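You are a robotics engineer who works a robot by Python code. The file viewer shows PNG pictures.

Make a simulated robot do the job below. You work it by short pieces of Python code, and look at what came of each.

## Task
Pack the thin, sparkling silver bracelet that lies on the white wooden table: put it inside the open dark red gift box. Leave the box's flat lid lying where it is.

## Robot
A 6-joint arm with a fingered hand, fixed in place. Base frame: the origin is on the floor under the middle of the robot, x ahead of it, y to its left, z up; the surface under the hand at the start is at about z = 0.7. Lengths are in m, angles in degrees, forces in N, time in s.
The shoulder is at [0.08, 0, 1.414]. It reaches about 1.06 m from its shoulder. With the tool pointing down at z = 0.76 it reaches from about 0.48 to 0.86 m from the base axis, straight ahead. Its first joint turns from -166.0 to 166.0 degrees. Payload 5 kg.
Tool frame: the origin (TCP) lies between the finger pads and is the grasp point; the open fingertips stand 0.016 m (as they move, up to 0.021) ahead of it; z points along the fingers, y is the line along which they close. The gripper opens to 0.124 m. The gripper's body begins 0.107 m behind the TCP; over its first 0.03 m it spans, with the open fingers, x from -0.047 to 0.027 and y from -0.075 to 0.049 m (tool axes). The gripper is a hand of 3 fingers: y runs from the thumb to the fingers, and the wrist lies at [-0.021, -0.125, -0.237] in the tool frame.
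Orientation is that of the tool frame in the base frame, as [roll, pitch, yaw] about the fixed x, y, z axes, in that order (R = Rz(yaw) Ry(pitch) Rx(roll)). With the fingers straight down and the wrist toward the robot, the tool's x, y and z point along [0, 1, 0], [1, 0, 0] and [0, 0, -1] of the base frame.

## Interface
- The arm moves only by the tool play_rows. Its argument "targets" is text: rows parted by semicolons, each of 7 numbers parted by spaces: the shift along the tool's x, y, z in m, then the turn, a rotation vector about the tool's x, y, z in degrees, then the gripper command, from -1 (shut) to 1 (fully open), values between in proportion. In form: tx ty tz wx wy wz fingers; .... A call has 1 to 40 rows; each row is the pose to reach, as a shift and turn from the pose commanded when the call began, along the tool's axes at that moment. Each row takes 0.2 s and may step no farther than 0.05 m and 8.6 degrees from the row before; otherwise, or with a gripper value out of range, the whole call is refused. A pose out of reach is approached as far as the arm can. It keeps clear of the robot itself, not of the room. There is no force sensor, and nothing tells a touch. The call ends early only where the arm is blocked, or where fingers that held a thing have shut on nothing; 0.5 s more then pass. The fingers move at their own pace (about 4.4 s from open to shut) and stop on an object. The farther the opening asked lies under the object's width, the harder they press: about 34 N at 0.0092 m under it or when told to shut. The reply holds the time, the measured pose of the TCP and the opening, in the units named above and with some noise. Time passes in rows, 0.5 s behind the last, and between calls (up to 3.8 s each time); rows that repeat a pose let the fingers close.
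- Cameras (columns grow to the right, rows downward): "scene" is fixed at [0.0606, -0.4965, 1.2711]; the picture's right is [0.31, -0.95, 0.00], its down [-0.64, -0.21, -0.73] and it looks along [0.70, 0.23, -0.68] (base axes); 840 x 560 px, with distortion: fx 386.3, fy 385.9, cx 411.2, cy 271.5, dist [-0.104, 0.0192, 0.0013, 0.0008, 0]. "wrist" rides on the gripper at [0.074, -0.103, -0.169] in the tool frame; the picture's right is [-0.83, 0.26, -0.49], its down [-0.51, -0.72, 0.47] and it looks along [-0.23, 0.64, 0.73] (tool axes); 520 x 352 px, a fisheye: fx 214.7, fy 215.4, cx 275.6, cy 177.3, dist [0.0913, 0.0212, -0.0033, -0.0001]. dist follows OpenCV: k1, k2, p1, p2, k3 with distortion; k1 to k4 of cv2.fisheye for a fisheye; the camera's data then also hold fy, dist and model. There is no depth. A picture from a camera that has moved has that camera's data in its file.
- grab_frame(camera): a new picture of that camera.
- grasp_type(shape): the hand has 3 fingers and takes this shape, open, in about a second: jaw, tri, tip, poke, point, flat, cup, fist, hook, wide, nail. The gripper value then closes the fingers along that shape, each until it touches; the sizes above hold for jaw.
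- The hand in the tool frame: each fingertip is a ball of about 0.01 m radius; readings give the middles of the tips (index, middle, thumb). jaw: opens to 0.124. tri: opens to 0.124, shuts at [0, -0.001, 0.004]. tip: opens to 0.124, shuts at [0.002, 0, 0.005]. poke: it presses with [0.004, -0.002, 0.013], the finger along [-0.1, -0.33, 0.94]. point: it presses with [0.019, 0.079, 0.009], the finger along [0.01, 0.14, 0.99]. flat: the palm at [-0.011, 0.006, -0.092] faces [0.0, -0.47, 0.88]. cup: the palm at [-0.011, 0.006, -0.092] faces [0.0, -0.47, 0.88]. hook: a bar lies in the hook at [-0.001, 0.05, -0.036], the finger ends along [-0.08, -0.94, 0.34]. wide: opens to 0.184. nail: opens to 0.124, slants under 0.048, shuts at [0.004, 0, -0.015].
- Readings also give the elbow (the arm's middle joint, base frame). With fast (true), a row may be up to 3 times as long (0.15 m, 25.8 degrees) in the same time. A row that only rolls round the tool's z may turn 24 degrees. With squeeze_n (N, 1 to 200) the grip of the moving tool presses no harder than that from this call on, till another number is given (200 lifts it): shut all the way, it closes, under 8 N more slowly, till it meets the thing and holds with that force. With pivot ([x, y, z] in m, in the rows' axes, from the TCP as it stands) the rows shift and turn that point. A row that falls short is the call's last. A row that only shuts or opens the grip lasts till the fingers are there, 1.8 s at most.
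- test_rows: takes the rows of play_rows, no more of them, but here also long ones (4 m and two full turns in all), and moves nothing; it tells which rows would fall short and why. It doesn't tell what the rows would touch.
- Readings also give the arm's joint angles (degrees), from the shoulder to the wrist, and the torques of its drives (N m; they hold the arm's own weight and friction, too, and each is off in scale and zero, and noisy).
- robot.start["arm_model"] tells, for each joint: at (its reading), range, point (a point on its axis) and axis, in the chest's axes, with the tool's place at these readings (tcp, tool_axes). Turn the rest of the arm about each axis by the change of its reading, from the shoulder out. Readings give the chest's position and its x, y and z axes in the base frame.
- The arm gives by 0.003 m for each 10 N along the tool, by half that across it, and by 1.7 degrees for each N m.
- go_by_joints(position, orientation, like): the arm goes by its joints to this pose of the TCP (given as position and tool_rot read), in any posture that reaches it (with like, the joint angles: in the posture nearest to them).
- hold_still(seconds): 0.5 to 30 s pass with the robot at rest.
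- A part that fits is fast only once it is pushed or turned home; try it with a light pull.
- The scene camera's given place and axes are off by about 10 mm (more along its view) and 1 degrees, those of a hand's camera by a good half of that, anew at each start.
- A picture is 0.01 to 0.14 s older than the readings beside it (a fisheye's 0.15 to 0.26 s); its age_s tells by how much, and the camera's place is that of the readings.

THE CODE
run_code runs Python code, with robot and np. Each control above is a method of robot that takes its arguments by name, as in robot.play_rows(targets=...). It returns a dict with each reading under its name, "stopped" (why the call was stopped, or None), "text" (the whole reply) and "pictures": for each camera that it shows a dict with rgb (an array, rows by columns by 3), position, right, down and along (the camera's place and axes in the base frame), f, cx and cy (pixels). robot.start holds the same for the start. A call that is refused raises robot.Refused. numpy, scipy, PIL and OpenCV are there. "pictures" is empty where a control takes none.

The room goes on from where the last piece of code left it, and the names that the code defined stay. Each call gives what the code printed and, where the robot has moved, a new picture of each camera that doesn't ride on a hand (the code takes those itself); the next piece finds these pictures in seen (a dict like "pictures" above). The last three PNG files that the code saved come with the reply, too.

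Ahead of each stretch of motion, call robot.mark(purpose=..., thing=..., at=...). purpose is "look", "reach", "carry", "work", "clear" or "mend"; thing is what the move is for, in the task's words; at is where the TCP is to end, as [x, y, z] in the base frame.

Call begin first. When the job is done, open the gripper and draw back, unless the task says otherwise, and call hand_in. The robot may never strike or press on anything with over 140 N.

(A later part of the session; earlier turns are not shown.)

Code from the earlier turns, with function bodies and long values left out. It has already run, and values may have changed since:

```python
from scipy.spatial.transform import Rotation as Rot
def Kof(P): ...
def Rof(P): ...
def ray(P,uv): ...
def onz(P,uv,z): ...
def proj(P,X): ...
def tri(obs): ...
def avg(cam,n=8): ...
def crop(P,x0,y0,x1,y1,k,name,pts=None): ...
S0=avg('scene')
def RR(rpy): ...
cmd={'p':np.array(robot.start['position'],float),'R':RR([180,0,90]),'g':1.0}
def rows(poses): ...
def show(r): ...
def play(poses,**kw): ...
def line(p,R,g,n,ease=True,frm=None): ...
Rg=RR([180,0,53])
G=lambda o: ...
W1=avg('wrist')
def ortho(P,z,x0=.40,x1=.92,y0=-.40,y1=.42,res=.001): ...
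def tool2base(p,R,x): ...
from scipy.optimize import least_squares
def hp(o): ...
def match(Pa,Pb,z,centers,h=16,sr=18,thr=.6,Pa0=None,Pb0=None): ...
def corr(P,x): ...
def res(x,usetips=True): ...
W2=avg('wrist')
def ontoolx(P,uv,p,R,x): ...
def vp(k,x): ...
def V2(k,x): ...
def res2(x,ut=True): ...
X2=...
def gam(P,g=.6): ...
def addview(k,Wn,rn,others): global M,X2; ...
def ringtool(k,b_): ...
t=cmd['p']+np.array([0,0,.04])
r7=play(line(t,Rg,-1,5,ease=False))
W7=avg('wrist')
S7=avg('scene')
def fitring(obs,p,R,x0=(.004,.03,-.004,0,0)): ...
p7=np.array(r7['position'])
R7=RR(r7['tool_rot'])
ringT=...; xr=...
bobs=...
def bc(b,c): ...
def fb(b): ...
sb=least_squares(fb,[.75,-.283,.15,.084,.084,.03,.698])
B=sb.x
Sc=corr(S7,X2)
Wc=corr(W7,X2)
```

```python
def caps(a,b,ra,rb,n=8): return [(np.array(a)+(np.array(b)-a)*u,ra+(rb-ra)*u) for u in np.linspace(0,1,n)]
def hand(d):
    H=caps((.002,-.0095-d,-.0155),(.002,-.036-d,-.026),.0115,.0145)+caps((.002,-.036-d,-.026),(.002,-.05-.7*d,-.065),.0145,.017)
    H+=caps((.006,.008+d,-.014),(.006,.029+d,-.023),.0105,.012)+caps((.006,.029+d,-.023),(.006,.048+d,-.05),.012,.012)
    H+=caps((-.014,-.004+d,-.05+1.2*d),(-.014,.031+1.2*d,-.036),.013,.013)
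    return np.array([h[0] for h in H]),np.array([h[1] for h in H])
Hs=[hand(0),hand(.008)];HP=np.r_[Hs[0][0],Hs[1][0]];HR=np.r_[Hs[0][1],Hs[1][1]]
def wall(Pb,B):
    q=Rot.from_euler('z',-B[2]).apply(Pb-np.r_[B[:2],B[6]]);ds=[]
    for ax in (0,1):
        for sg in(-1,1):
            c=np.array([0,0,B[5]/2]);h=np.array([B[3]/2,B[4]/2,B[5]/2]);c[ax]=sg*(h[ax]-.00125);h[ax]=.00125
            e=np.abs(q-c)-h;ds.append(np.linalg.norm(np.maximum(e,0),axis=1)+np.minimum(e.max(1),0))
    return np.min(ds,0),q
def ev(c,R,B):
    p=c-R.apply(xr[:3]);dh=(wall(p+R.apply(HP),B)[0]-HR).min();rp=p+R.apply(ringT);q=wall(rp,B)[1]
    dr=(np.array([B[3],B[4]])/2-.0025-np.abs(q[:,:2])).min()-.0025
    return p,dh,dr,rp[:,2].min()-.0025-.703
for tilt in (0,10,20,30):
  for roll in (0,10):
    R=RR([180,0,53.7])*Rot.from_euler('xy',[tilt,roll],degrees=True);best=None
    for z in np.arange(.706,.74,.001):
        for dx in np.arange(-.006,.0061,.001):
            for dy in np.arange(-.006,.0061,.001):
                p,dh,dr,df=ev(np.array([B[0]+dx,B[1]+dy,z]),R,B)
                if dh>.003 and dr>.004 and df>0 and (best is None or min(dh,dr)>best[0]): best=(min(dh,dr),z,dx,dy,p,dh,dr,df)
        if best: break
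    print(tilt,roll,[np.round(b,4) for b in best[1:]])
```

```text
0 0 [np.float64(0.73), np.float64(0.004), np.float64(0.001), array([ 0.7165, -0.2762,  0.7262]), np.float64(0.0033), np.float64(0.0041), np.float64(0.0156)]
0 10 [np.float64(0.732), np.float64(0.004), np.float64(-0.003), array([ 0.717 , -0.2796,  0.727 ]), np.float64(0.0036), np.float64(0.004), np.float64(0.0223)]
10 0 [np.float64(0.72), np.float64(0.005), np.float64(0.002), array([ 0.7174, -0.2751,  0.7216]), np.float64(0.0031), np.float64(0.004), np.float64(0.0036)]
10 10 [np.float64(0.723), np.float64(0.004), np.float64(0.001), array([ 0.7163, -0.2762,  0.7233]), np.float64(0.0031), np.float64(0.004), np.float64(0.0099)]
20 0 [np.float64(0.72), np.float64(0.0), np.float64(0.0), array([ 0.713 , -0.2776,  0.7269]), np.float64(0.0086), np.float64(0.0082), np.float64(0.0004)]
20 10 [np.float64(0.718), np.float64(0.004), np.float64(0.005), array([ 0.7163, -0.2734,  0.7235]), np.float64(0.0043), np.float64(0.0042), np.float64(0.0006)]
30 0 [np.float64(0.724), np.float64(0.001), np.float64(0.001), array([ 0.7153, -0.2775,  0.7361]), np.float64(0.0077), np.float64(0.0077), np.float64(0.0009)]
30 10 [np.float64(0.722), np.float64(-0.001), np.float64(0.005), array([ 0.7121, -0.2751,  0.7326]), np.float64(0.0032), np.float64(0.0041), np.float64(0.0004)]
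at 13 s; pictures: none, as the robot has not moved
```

```python
Rp=RR([180,0,53.7])*Rot.from_euler('x',20,degrees=True)
pf=np.array([.7135,-.2776,.7265]);ph=pf+[0,0,.04]
def bez(Pc,u):
    Pc=[np.array(p,float) for p in Pc]
    while len(Pc)>1: Pc=[a+(b-a)*u for a,b in zip(Pc,Pc[1:])]
    return Pc[0]
n=20;path=[];w=(Rg.inv()*Rp).as_rotvec()
for i in range(1,n+1):
    u=i/n;s_=3*u*u-2*u**3;k=max(0,(u-.4)/.6);k=3*k*k-2*k**3
    path.append((bez([cmd['p'],cmd['p']+[.01,-.01,.07],ph+[-.02,.02,.04],ph],s_),Rg*Rot.from_rotvec(w*k),-1))
print(np.array([p[0] for p in path]))
print(robot.test_rows(targets=rows(path+[(pf,Rp,-1),(pf+[.006,-.004,-.004],Rp,-1)]))['text'])
```

```text
[[ 0.4982 -0.0608  0.7345]
 [ 0.4992 -0.0618  0.7387]
 [ 0.5017 -0.0642  0.745 ]
 [ 0.5064 -0.069   0.7527]
 [ 0.5142 -0.0769  0.761 ]
 [ 0.5256 -0.0883  0.7693]
 [ 0.5406 -0.1035  0.7768]
 [ 0.5589 -0.1219  0.7832]
 [ 0.5797 -0.1429  0.788 ]
 [ 0.602  -0.1653  0.791 ]
 [ 0.6244 -0.1879  0.7922]
 [ 0.6457 -0.2094  0.7916]
 [ 0.6648 -0.2286  0.7894]
 [ 0.6808 -0.2447  0.7861]
 [ 0.6933 -0.2573  0.782 ]
 [ 0.7023 -0.2663  0.7775]
 [ 0.7081 -0.2722  0.7733]
 [ 0.7114 -0.2755  0.7698]
 [ 0.713  -0.2771  0.7674]
 [ 0.7135 -0.2776  0.7665]]
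every row is in reach
fingertips at the last pose, as now bent (base frame): [[0.733, -0.284, 0.733], [0.728, -0.303, 0.789], [0.718, -0.277, 0.742]]
at 13 s; pictures: scene
```

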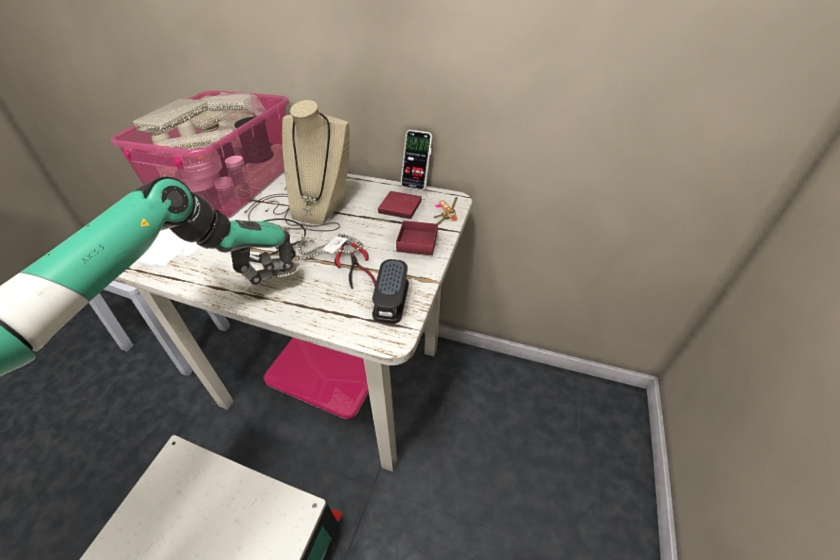

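```python
robot.mark(purpose='carry',thing='thin silver bracelet',at=ph.tolist())
r8=play(path)
W8=avg('wrist');S8=avg('scene')
p8=np.array(r8['position']);R8=RR(r8['tool_rot'])
cs=[(a,b,c) for a in(-1,1) for b in(-1,1) for c in(0,1)]
pts=np.r_[[bc(B,c) for c in cs],p8+R8.apply(ringT)]
crop(gam(W8,.8),205,135,335,265,8,'a.png',proj(corr(W8,X2),pts));crop(gam(S8,.8),360,175,455,265,11,'b.png',proj(corr(S8,X2),pts))
```

```text
stopped None
time_s 17.4
position [0.7131, -0.2776, 0.7662]
tool_rot [-159.9, 0.0, 53.9]
opening 0.0001
fingertips [[0.0067, 0.0073, -0.0141], [-0.0133, -0.0038, -0.0691], [0.0033, -0.0094, -0.016]]
joint angles [24.8, 38.8, 0.0, 44.5, -3.6, -66.7, 12.2]
joint torques [-0.51, 30.46, 0.2, 10.42, 0.13, 0.85, 0.11]
at 17 s; pictures: scene, a.png, b.png
```

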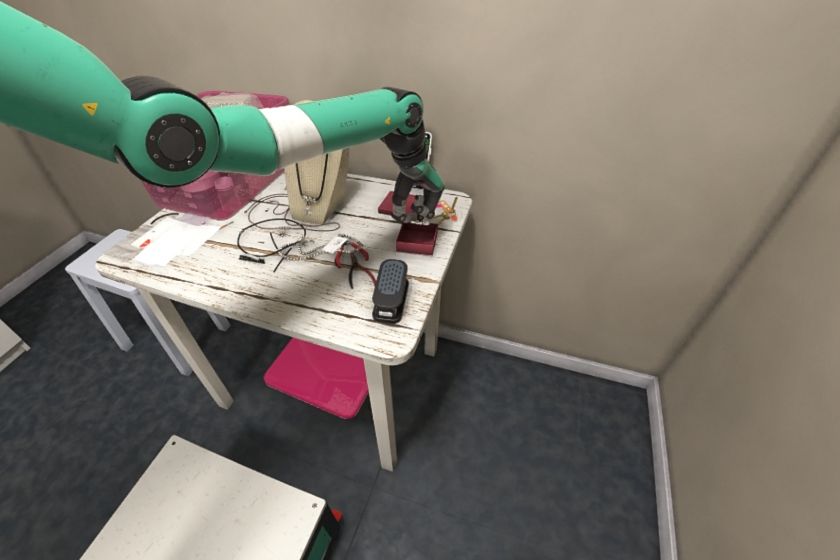

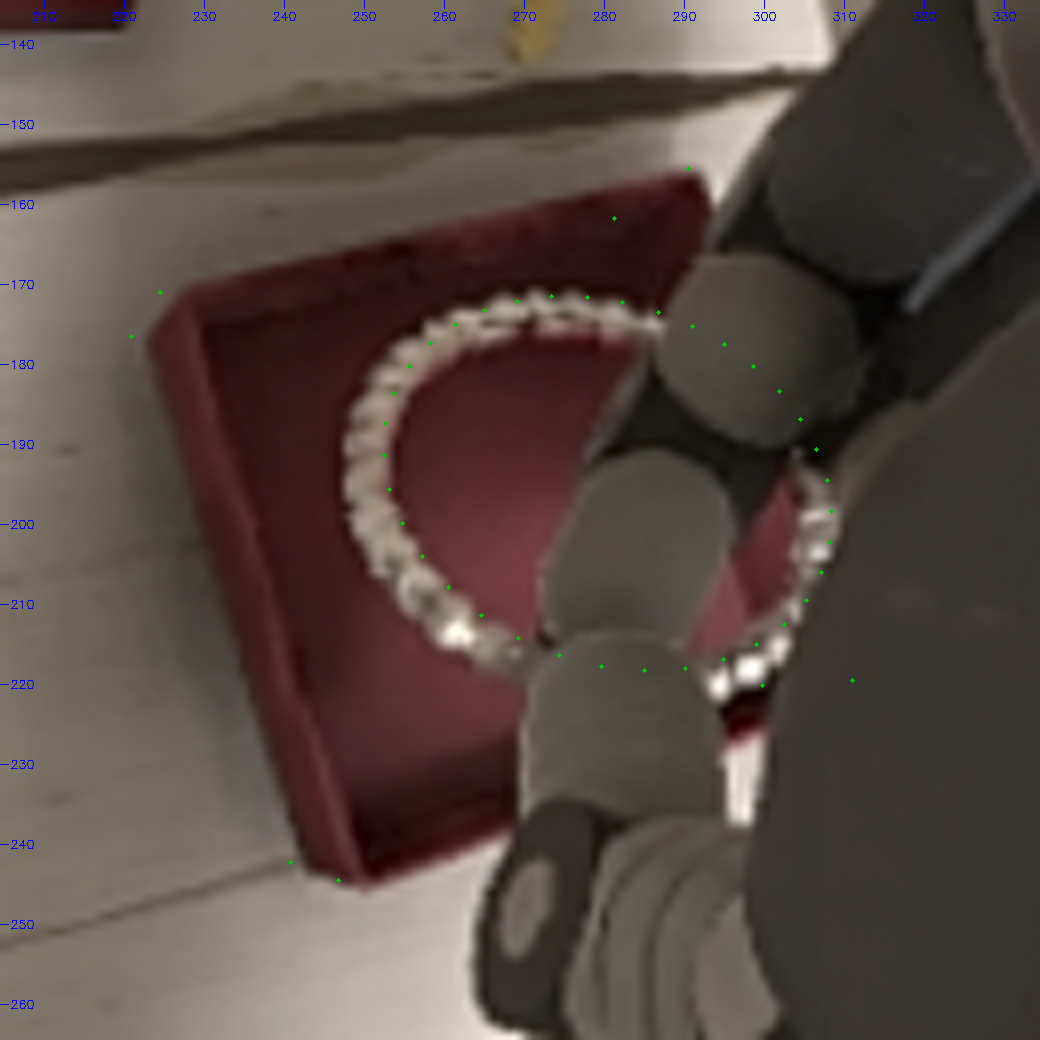

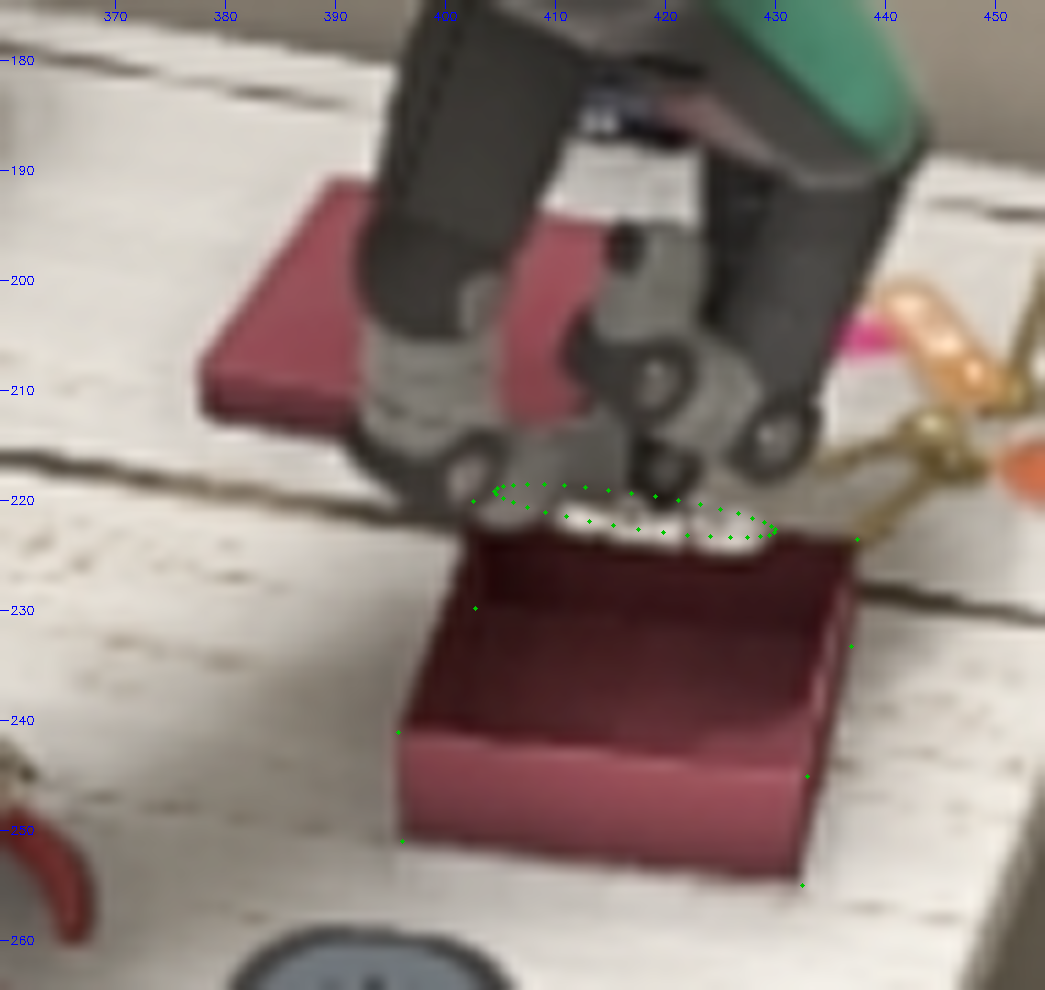

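```python
Wc=corr(W8,X2);Sc=corr(S8,X2)
xr,ringT=fitring([(Wc,[(286,175),(281,174),(272,173),(265,174.3),(259,176.7),(254,181),(250.7,188),(250.3,195),(251.7,201),(254.5,206),(257.7,209.7),(261.7,213.7),(266,216),(294.2,220),(298,218),(301.7,215.3),(304,210),(306.7,203),(306.5,198)],.7),(Sc,[(412,221.7),(416,222.4),(420,222.7),(425,223.2),(428,223)],.7)],p8,R8,xr)
o8=[((1,1,1),(227.3,170.7)),((1,1,0),(222.8,177)),((-1,1,0),(242.8,243)),((-1,1,1),(249.8,245.7)),((1,-1,1),(292.3,155.5))]
def f8(d):
    b=B.copy();b[:2]+=d[:2];b[6]+=d[2];return np.r_[np.concatenate([proj(Wc,bc(b,c))[0]-uv for c,uv in o8])/.5,d/.004]
d=least_squares(f8,np.zeros(3),x_scale=.001);print(d.x,d.fun.round(1))
B8=B.copy();B8[:2]+=d.x[:2];B8[6]+=d.x[2]
for z in(.722,.72,.718):
    for dx,dy in((0,0),(.002,0),(.002,.002)): print(z,dx,dy,ev(np.array([B8[0]+dx,B8[1]+dy,z]),R8,B8))
```

```text
[ 0.009   0.0264 -0.0044] [  3.2223 -15.8284] [0.8 0.3 0.2 0.4 0.2 0.2 0.1 0.1 0.3 0.2 0.3 0.3 0.7 0.5 0.4 0.7 1.2 0.3
 0.1 0.2 0.1 0.4 0.1 0.2 1.3]
[-0.0009 -0.002   0.0023] [-0.9  1.1  0.3 -0.5  0.4 -0.1 -0.9 -0.9  1.4  0.3 -0.2 -0.5  0.6]
0.722 0 0 (array([ 0.7141, -0.2831,  0.7269]), np.float64(0.004937390938641933), np.float64(0.008198303932527013), np.float64(0.0028531637733134607))
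0.722 0.002 0 (array([ 0.7161, -0.2831,  0.7269]), np.float64(0.004831688605480446), np.float64(0.007895985651743846), np.float64(0.0028531637733134607))
0.722 0.002 0.002 (array([ 0.7161, -0.2811,  0.7269]), np.float64(0.00560121427388832), np.float64(0.0065236033319880215), np.float64(0.0028531637733134607))
0.72 0 0 (array([ 0.7141, -0.2831,  0.7249]), np.float64(0.003085067654130519), np.float64(0.008198303932527013), np.float64(0.0008531637733134589))
0.72 0.002 0 (array([ 0.7161, -0.2831,  0.7249]), np.float64(0.0029671076364851823), np.float64(0.007895985651743846), np.float64(0.0008531637733134589))
0.72 0.002 0.002 (array([ 0.7161, -0.2811,  0.7249]), np.float64(0.003822145529491441), np.float64(0.0065236033319880215), np.float64(0.0008531637733134589))
0.718 0 0 (array([ 0.7141, -0.2831,  0.7229]), np.float64(0.0012726594995550143), np.float64(0.008198303932527013), np.float64(-0.0011468362266865428))
0.718 0.002 0 (array([ 0.7161, -0.2831,  0.7229]), np.float64(0.0011395874772705296), np.float64(0.007895985651743846), np.float64(-0.0011468362266865428))
0.718 0.002 0.002 (array([ 0.7161, -0.2811,  0.7229]), np.float64(0.002098476345898978), np.float64(0.0065236033319880215), np.float64(-0.0011468362266865428))
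at 17 s; pictures: none, as the robot has not moved
```

```python
pf=np.array([.7148,-.281,.7255])
robot.mark(purpose='carry',thing='thin silver bracelet',at=pf.tolist())
r9=play(line(pf,Rp,-1,7))
W9=avg('wrist');S9=avg('scene')
p9=np.array(r9['position']);R9=RR(r9['tool_rot'])
crop(gam(W9,.7),215,120,345,260,8,'a.png',proj(corr(W9,X2),np.r_[[bc(B8,c) for c in cs],p9+R9.apply(ringT)]));crop(gam(S9,.7),370,190,455,265,13,'b.png',proj(corr(S9,X2),[bc(B,c) for c in cs]))
```

```text
stopped None
time_s 19.2
position [0.7163, -0.2809, 0.7263]
tool_rot [-160.0, 0.1, 53.9]
opening 0.0001
fingertips [[0.0067, 0.0073, -0.0141], [-0.0133, -0.0038, -0.0691], [0.0033, -0.0094, -0.016]]
joint angles [24.9, 44.3, 0.0, 27.5, -4.1, -55.2, 13.1]
joint torques [-0.01, 30.34, -0.08, 9.93, 0.04, 0.71, 0.08]
at 19 s; pictures: scene, a.png, b.png
```

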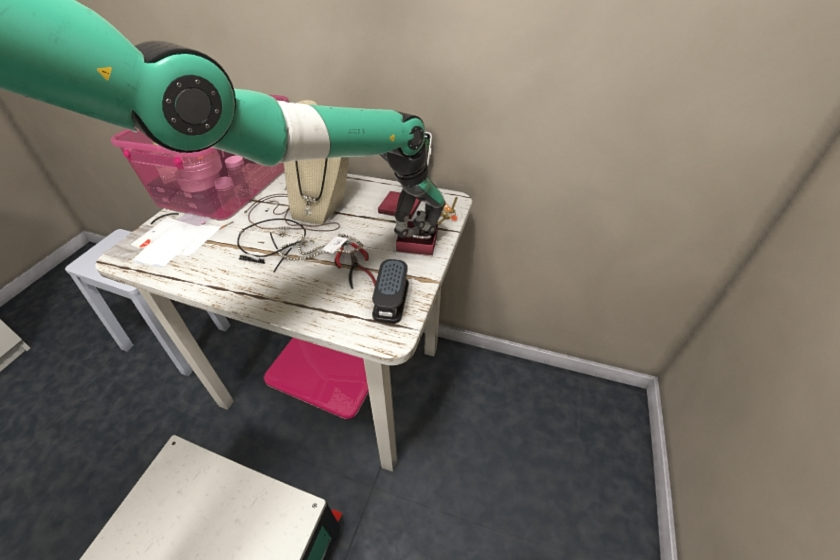

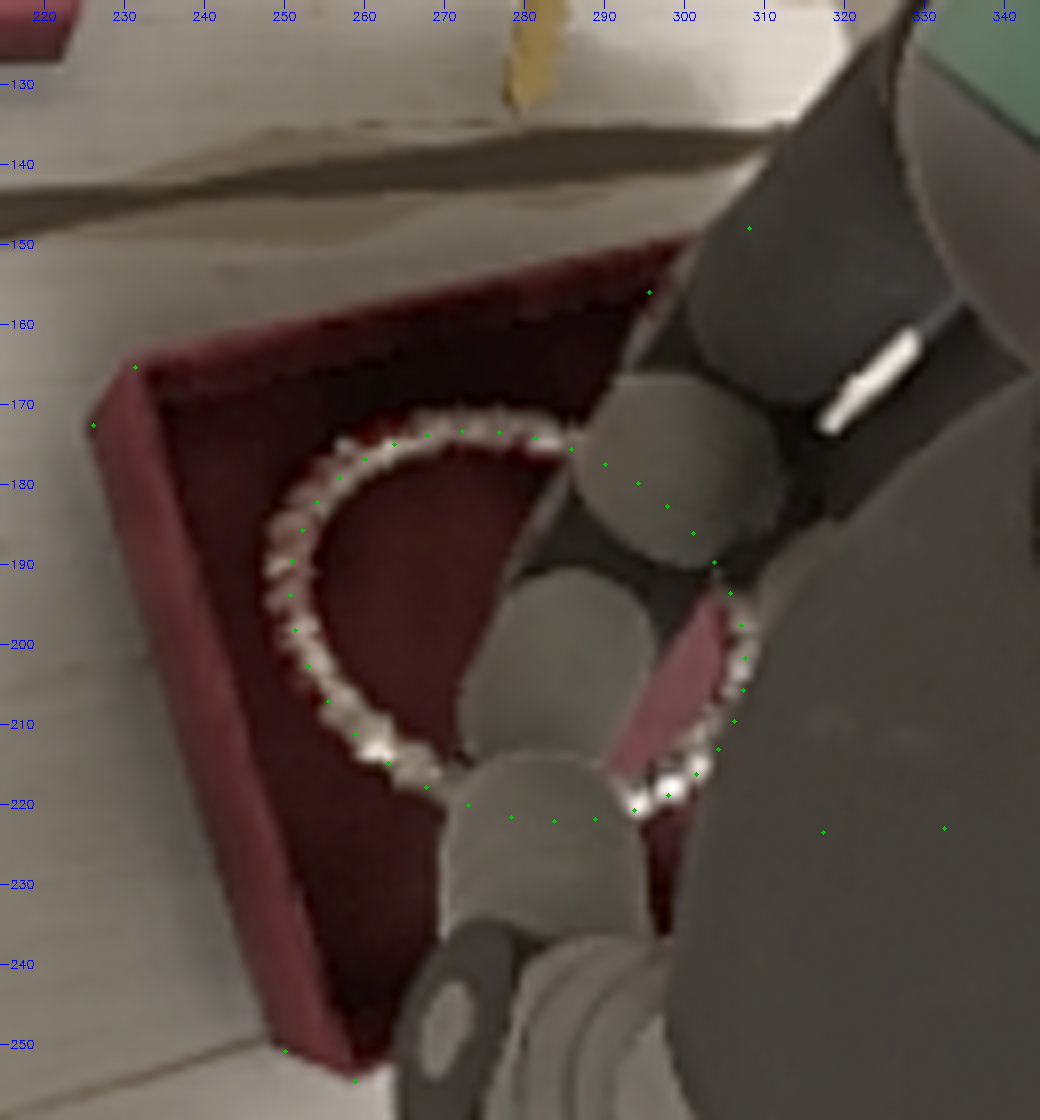

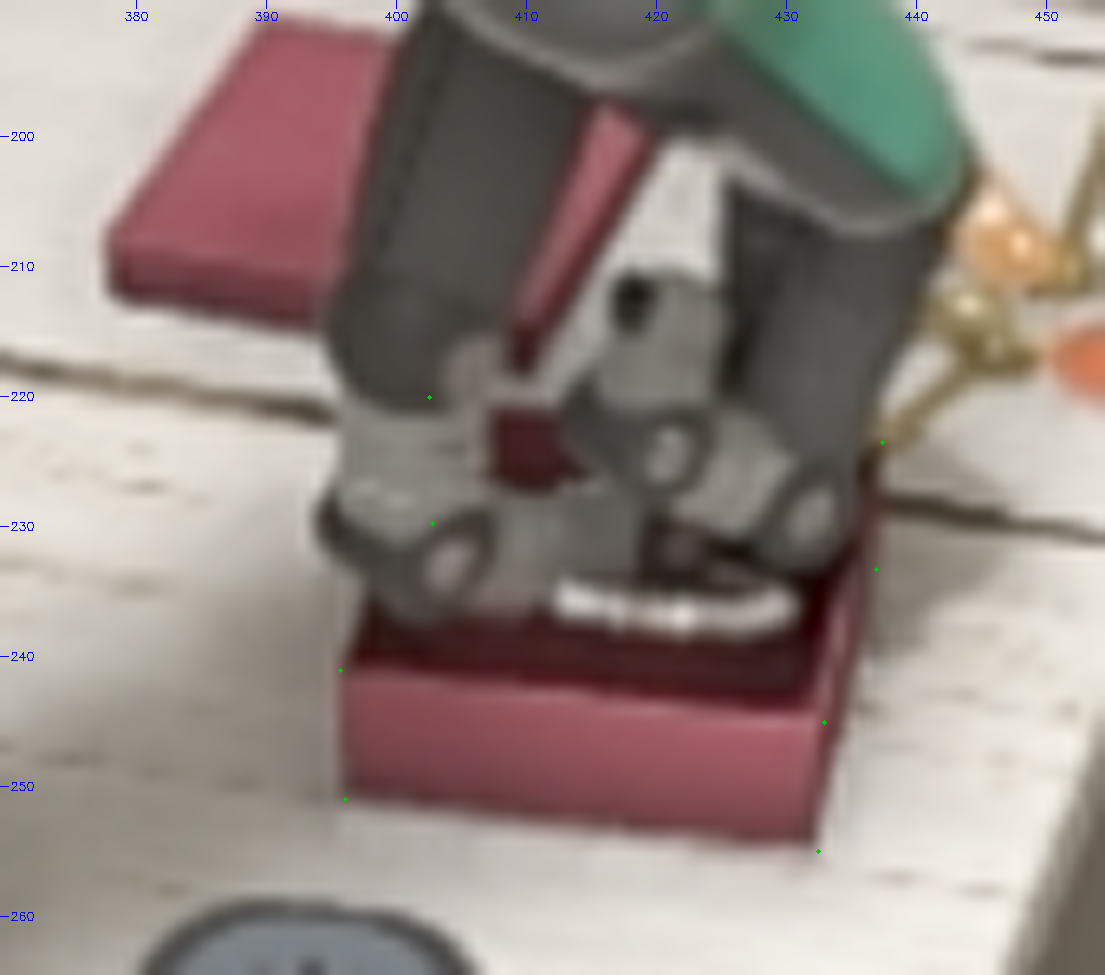

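```python
pr=pf+[0,0,-.003]
robot.mark(purpose='carry',thing='thin silver bracelet',at=pr.tolist())
play([(pr,Rp,-1)])
robot.mark(purpose='clear',thing='thin silver bracelet',at=pr.tolist())
r10=play([(pr,Rp,G(.016))])
W10=avg('wrist');S10=avg('scene')
crop(gam(W10,.7),215,120,345,260,8,'a.png');crop(gam(S10,.7),370,190,455,265,13,'b.png',proj(corr(S9,X2),[bc(B,c) for c in cs]))
```

```text
stopped None
time_s 19.8
position [0.7155, -0.2811, 0.7226]
tool_rot [-160.0, 0.1, 53.9]
opening 0.0001
fingertips [[0.0067, 0.0073, -0.0141], [-0.0133, -0.0038, -0.0691], [0.0033, -0.0094, -0.016]]
joint angles [24.9, 44.3, 0.0, 27.0, -4.1, -54.7, 13.2]
joint torques [0.21, 30.53, 0.08, 9.73, 0.06, 0.75, 0.11]
stopped None
time_s 21.3
position [0.7155, -0.2811, 0.7226]
tool_rot [-160.0, 0.1, 53.9]
opening 0.015
fingertips [[0.0039, 0.0189, -0.0141], [-0.0128, -0.0058, -0.0562], [0.0028, -0.0185, -0.0159]]
joint angles [24.9, 44.3, 0.0, 27.0, -4.1, -54.7, 13.2]
joint torques [0.31, 30.66, 0.09, 9.48, 0.12, 0.78, 0.09]
at 21 s; pictures: scene, a.png, b.png
```

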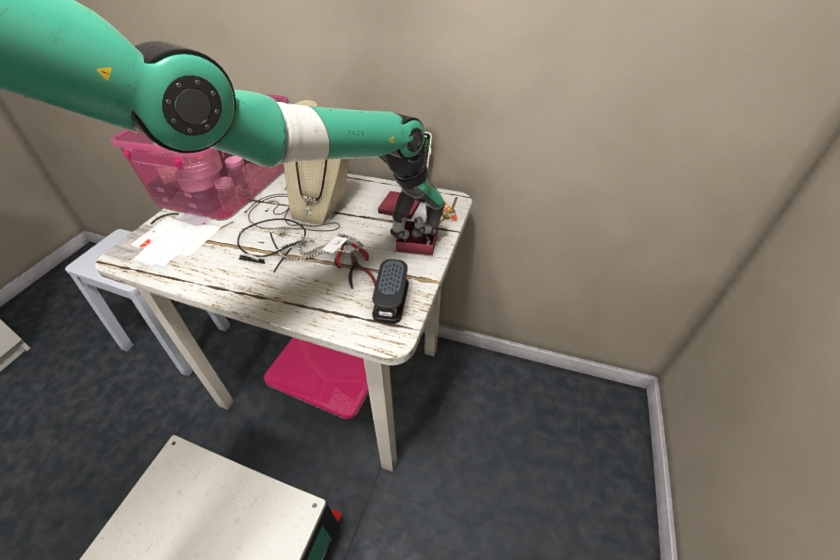

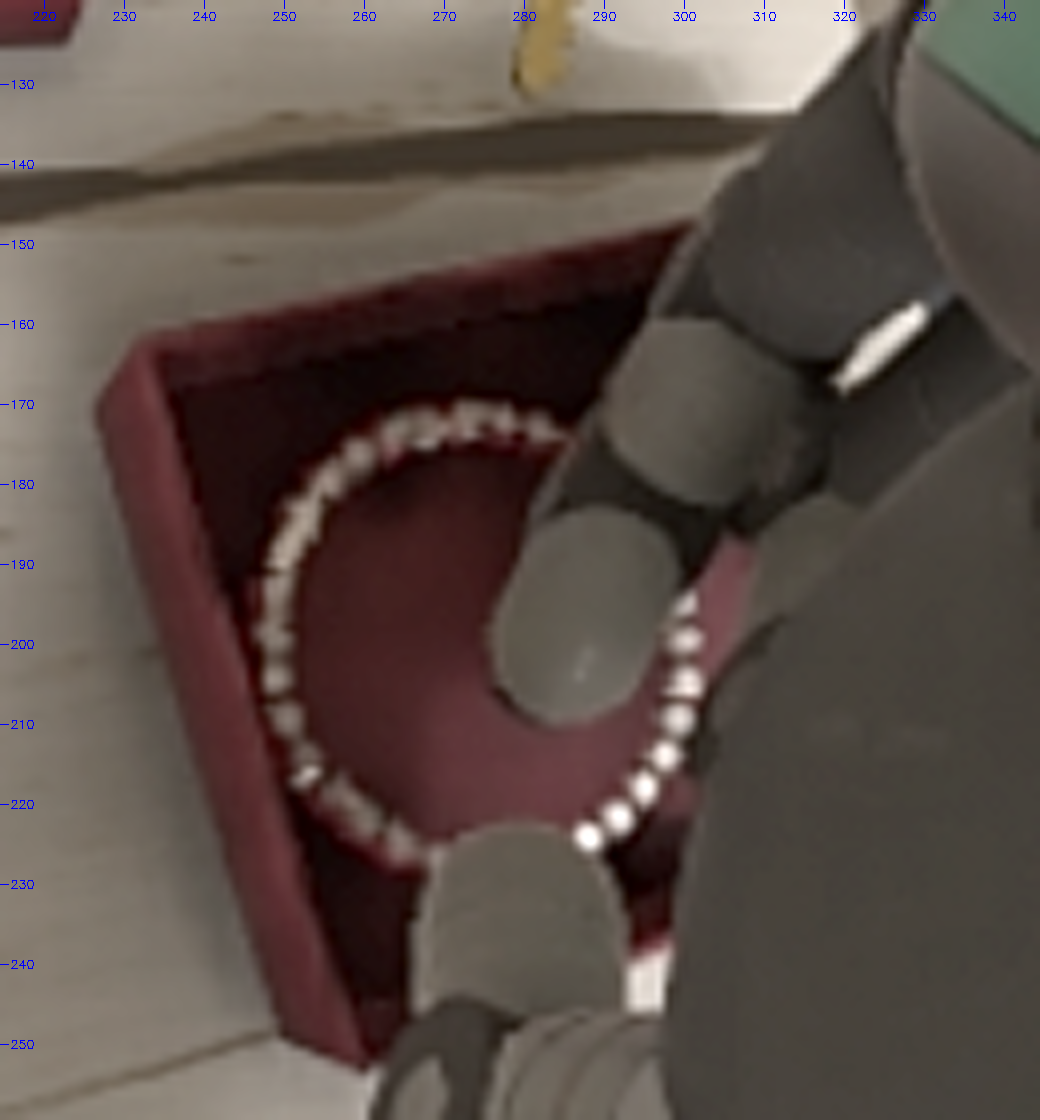

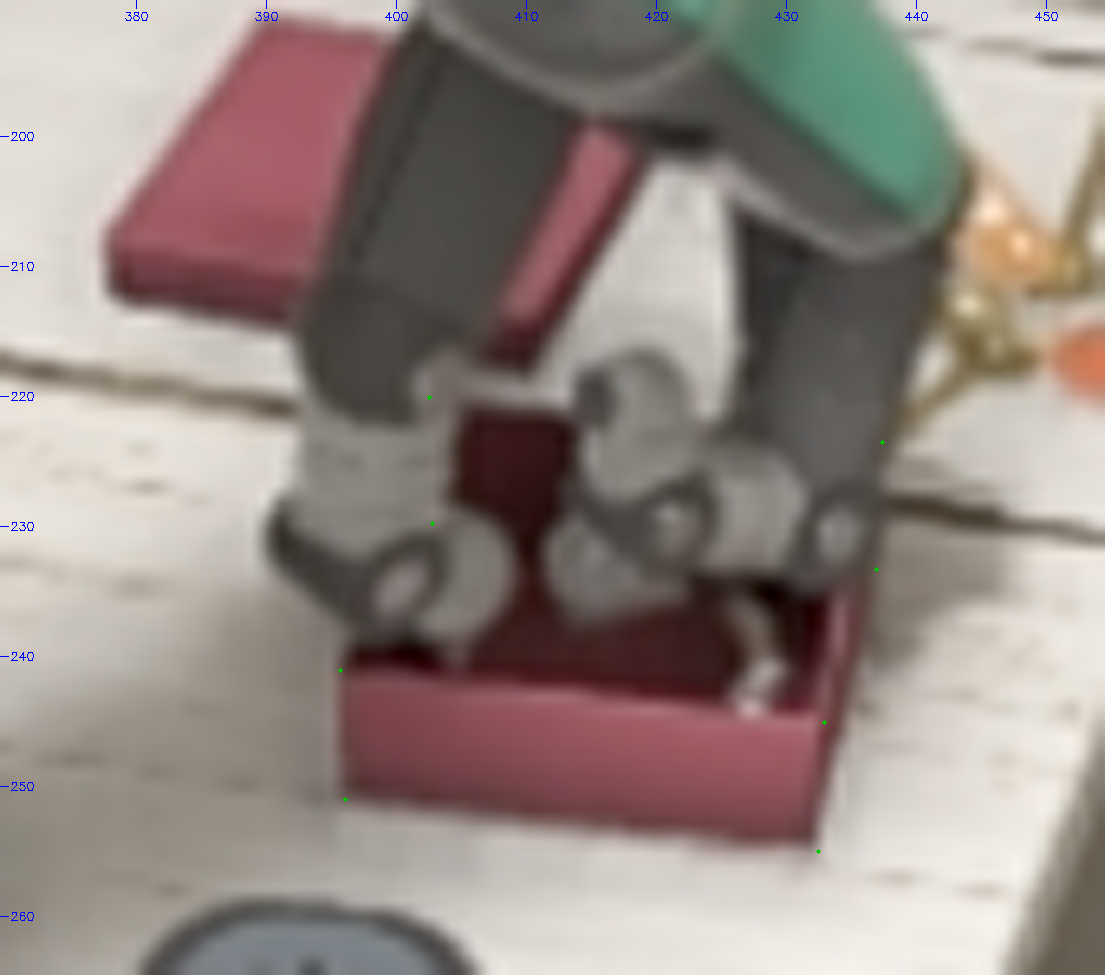

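```python
pe=np.array([.63,-.25,.90]);n=16;path=[];g0=cmd['g'];w=(Rp.inv()*Rg).as_rotvec()
for i in range(1,n+1):
    u=i/n;s_=3*u*u-2*u**3;k=max(0,(u-.25)/.75)
    path.append((bez([cmd['p'],cmd['p']+[0,0,.12],pe],s_),Rp*Rot.from_rotvec(w*(3*k*k-2*k**3)),g0+(1-g0)*k))
robot.mark(purpose='clear',thing='thin silver bracelet',at=pe.tolist())
r11=play(path)
W11=avg('wrist');S11=avg('scene')
crop(gam(W11,.8),120,100,380,330,4.5,'a.png');crop(S11,220,170,490,340,5,'b.png')
df=np.abs(S11['rgb'].astype(int)-S0['rgb']).max(2);D=dict(S11);D['rgb']=np.repeat(np.clip(df*3,0,255).astype(np.uint8)[...,None],3,2);crop(D,90,80,490,380,3,'c.png')
```

```text
stopped None
time_s 25.0
position [0.6302, -0.2501, 0.8999]
tool_rot [179.9, 0.1, 53.1]
opening 0.1133
fingertips [[-0.0001, 0.0676, 0.0041], [-0.0133, -0.0039, -0.0561], [0.0001, -0.0679, 0.0033]]
joint angles [23.6, 12.4, 0.0, 102.8, -8.1, -79.1, 12.1]
joint torques [0.11, 20.25, 0.19, 10.14, -0.07, 1.37, 0.12]
at 25 s; pictures: scene, a.png, b.png, c.png
```

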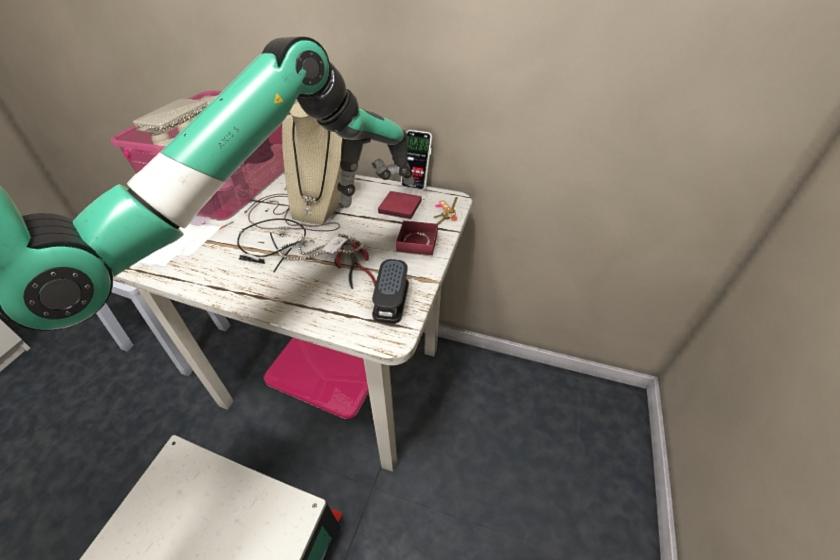

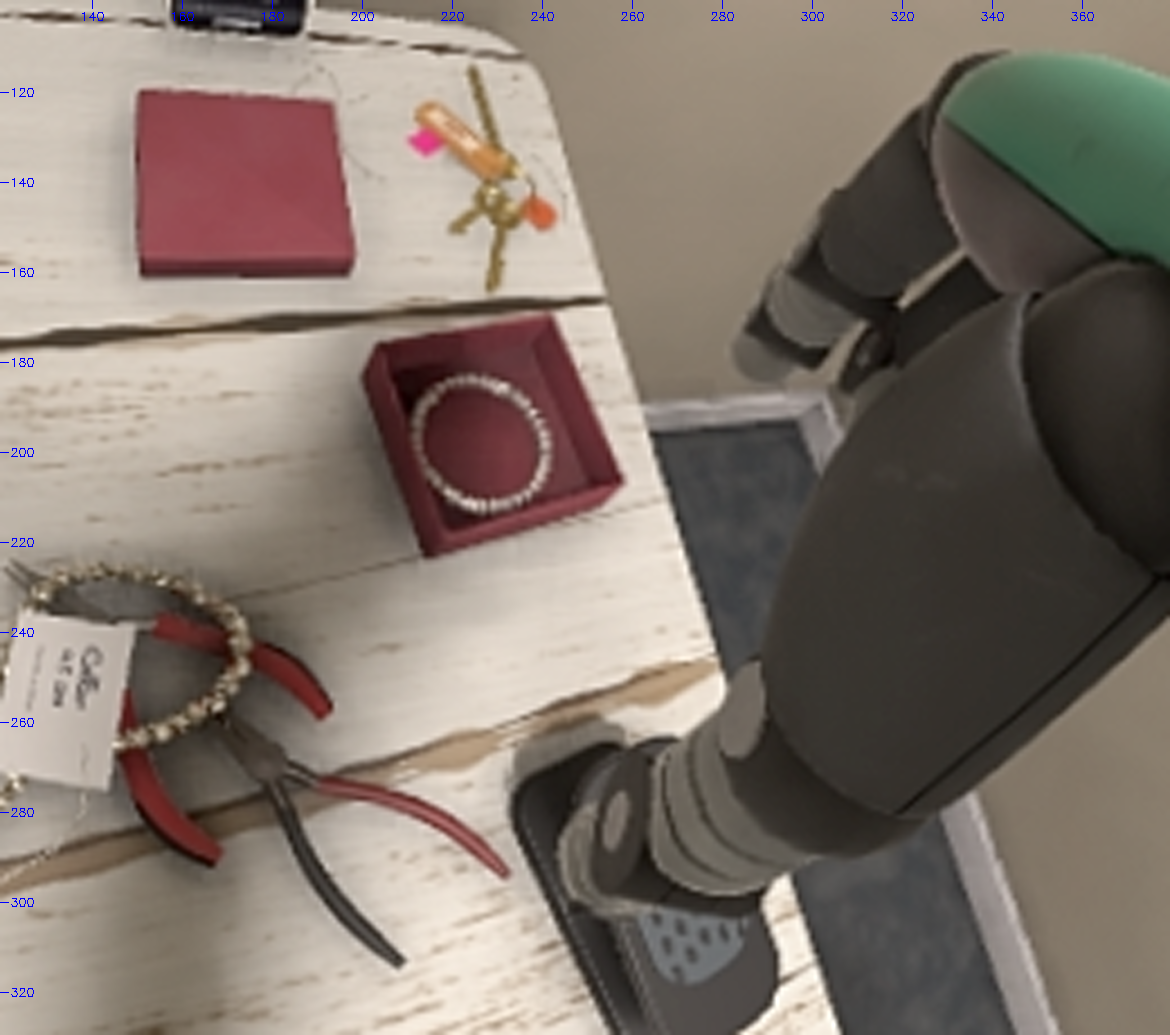

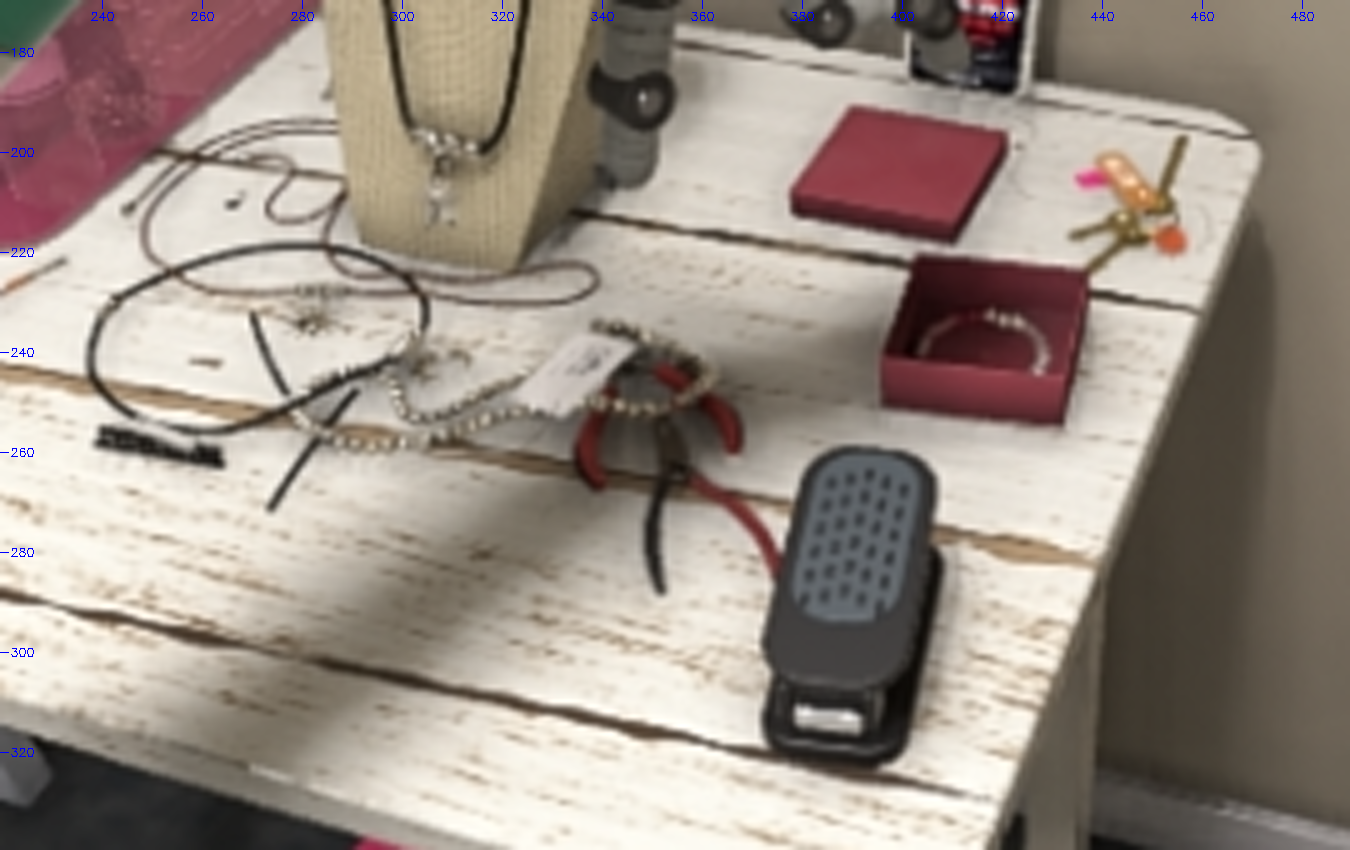

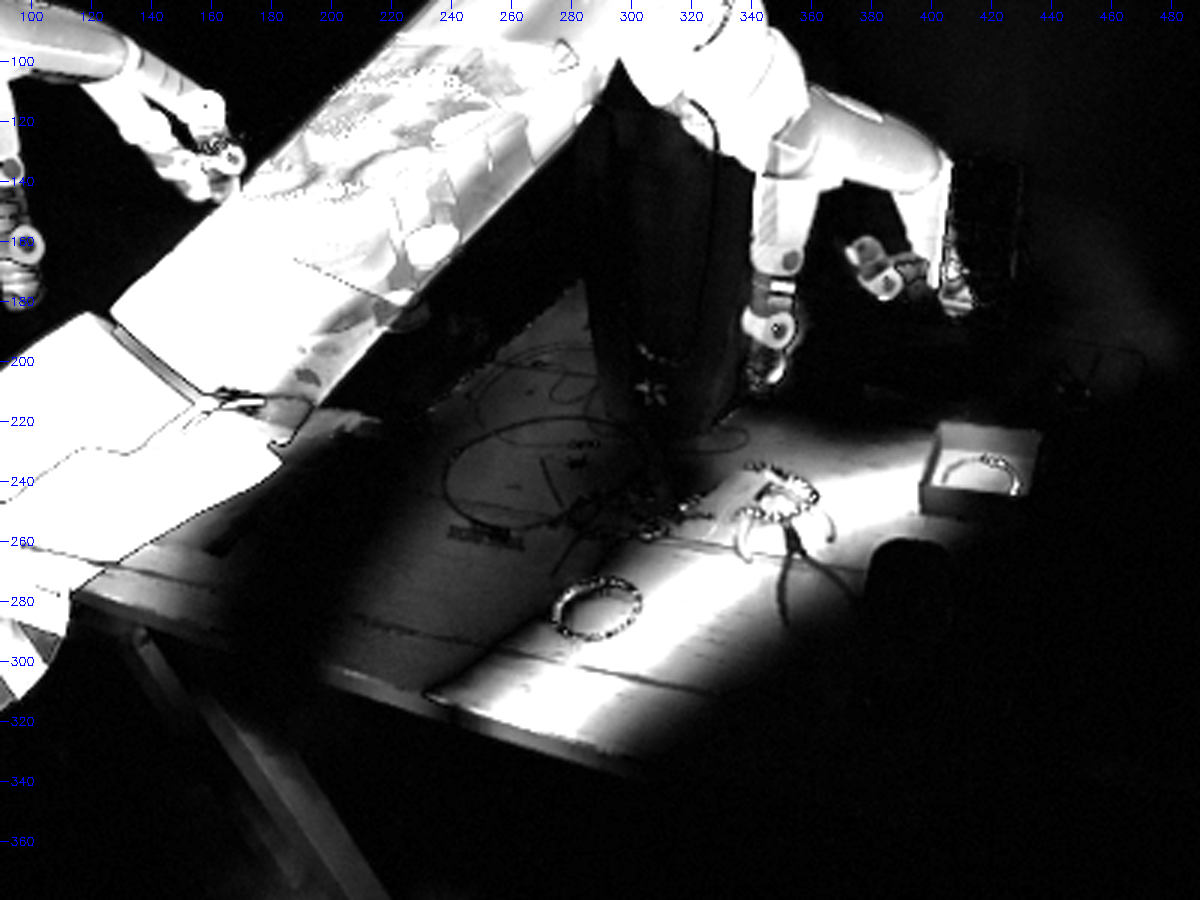

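Request:
hand_in()

```text
Handed in.
```

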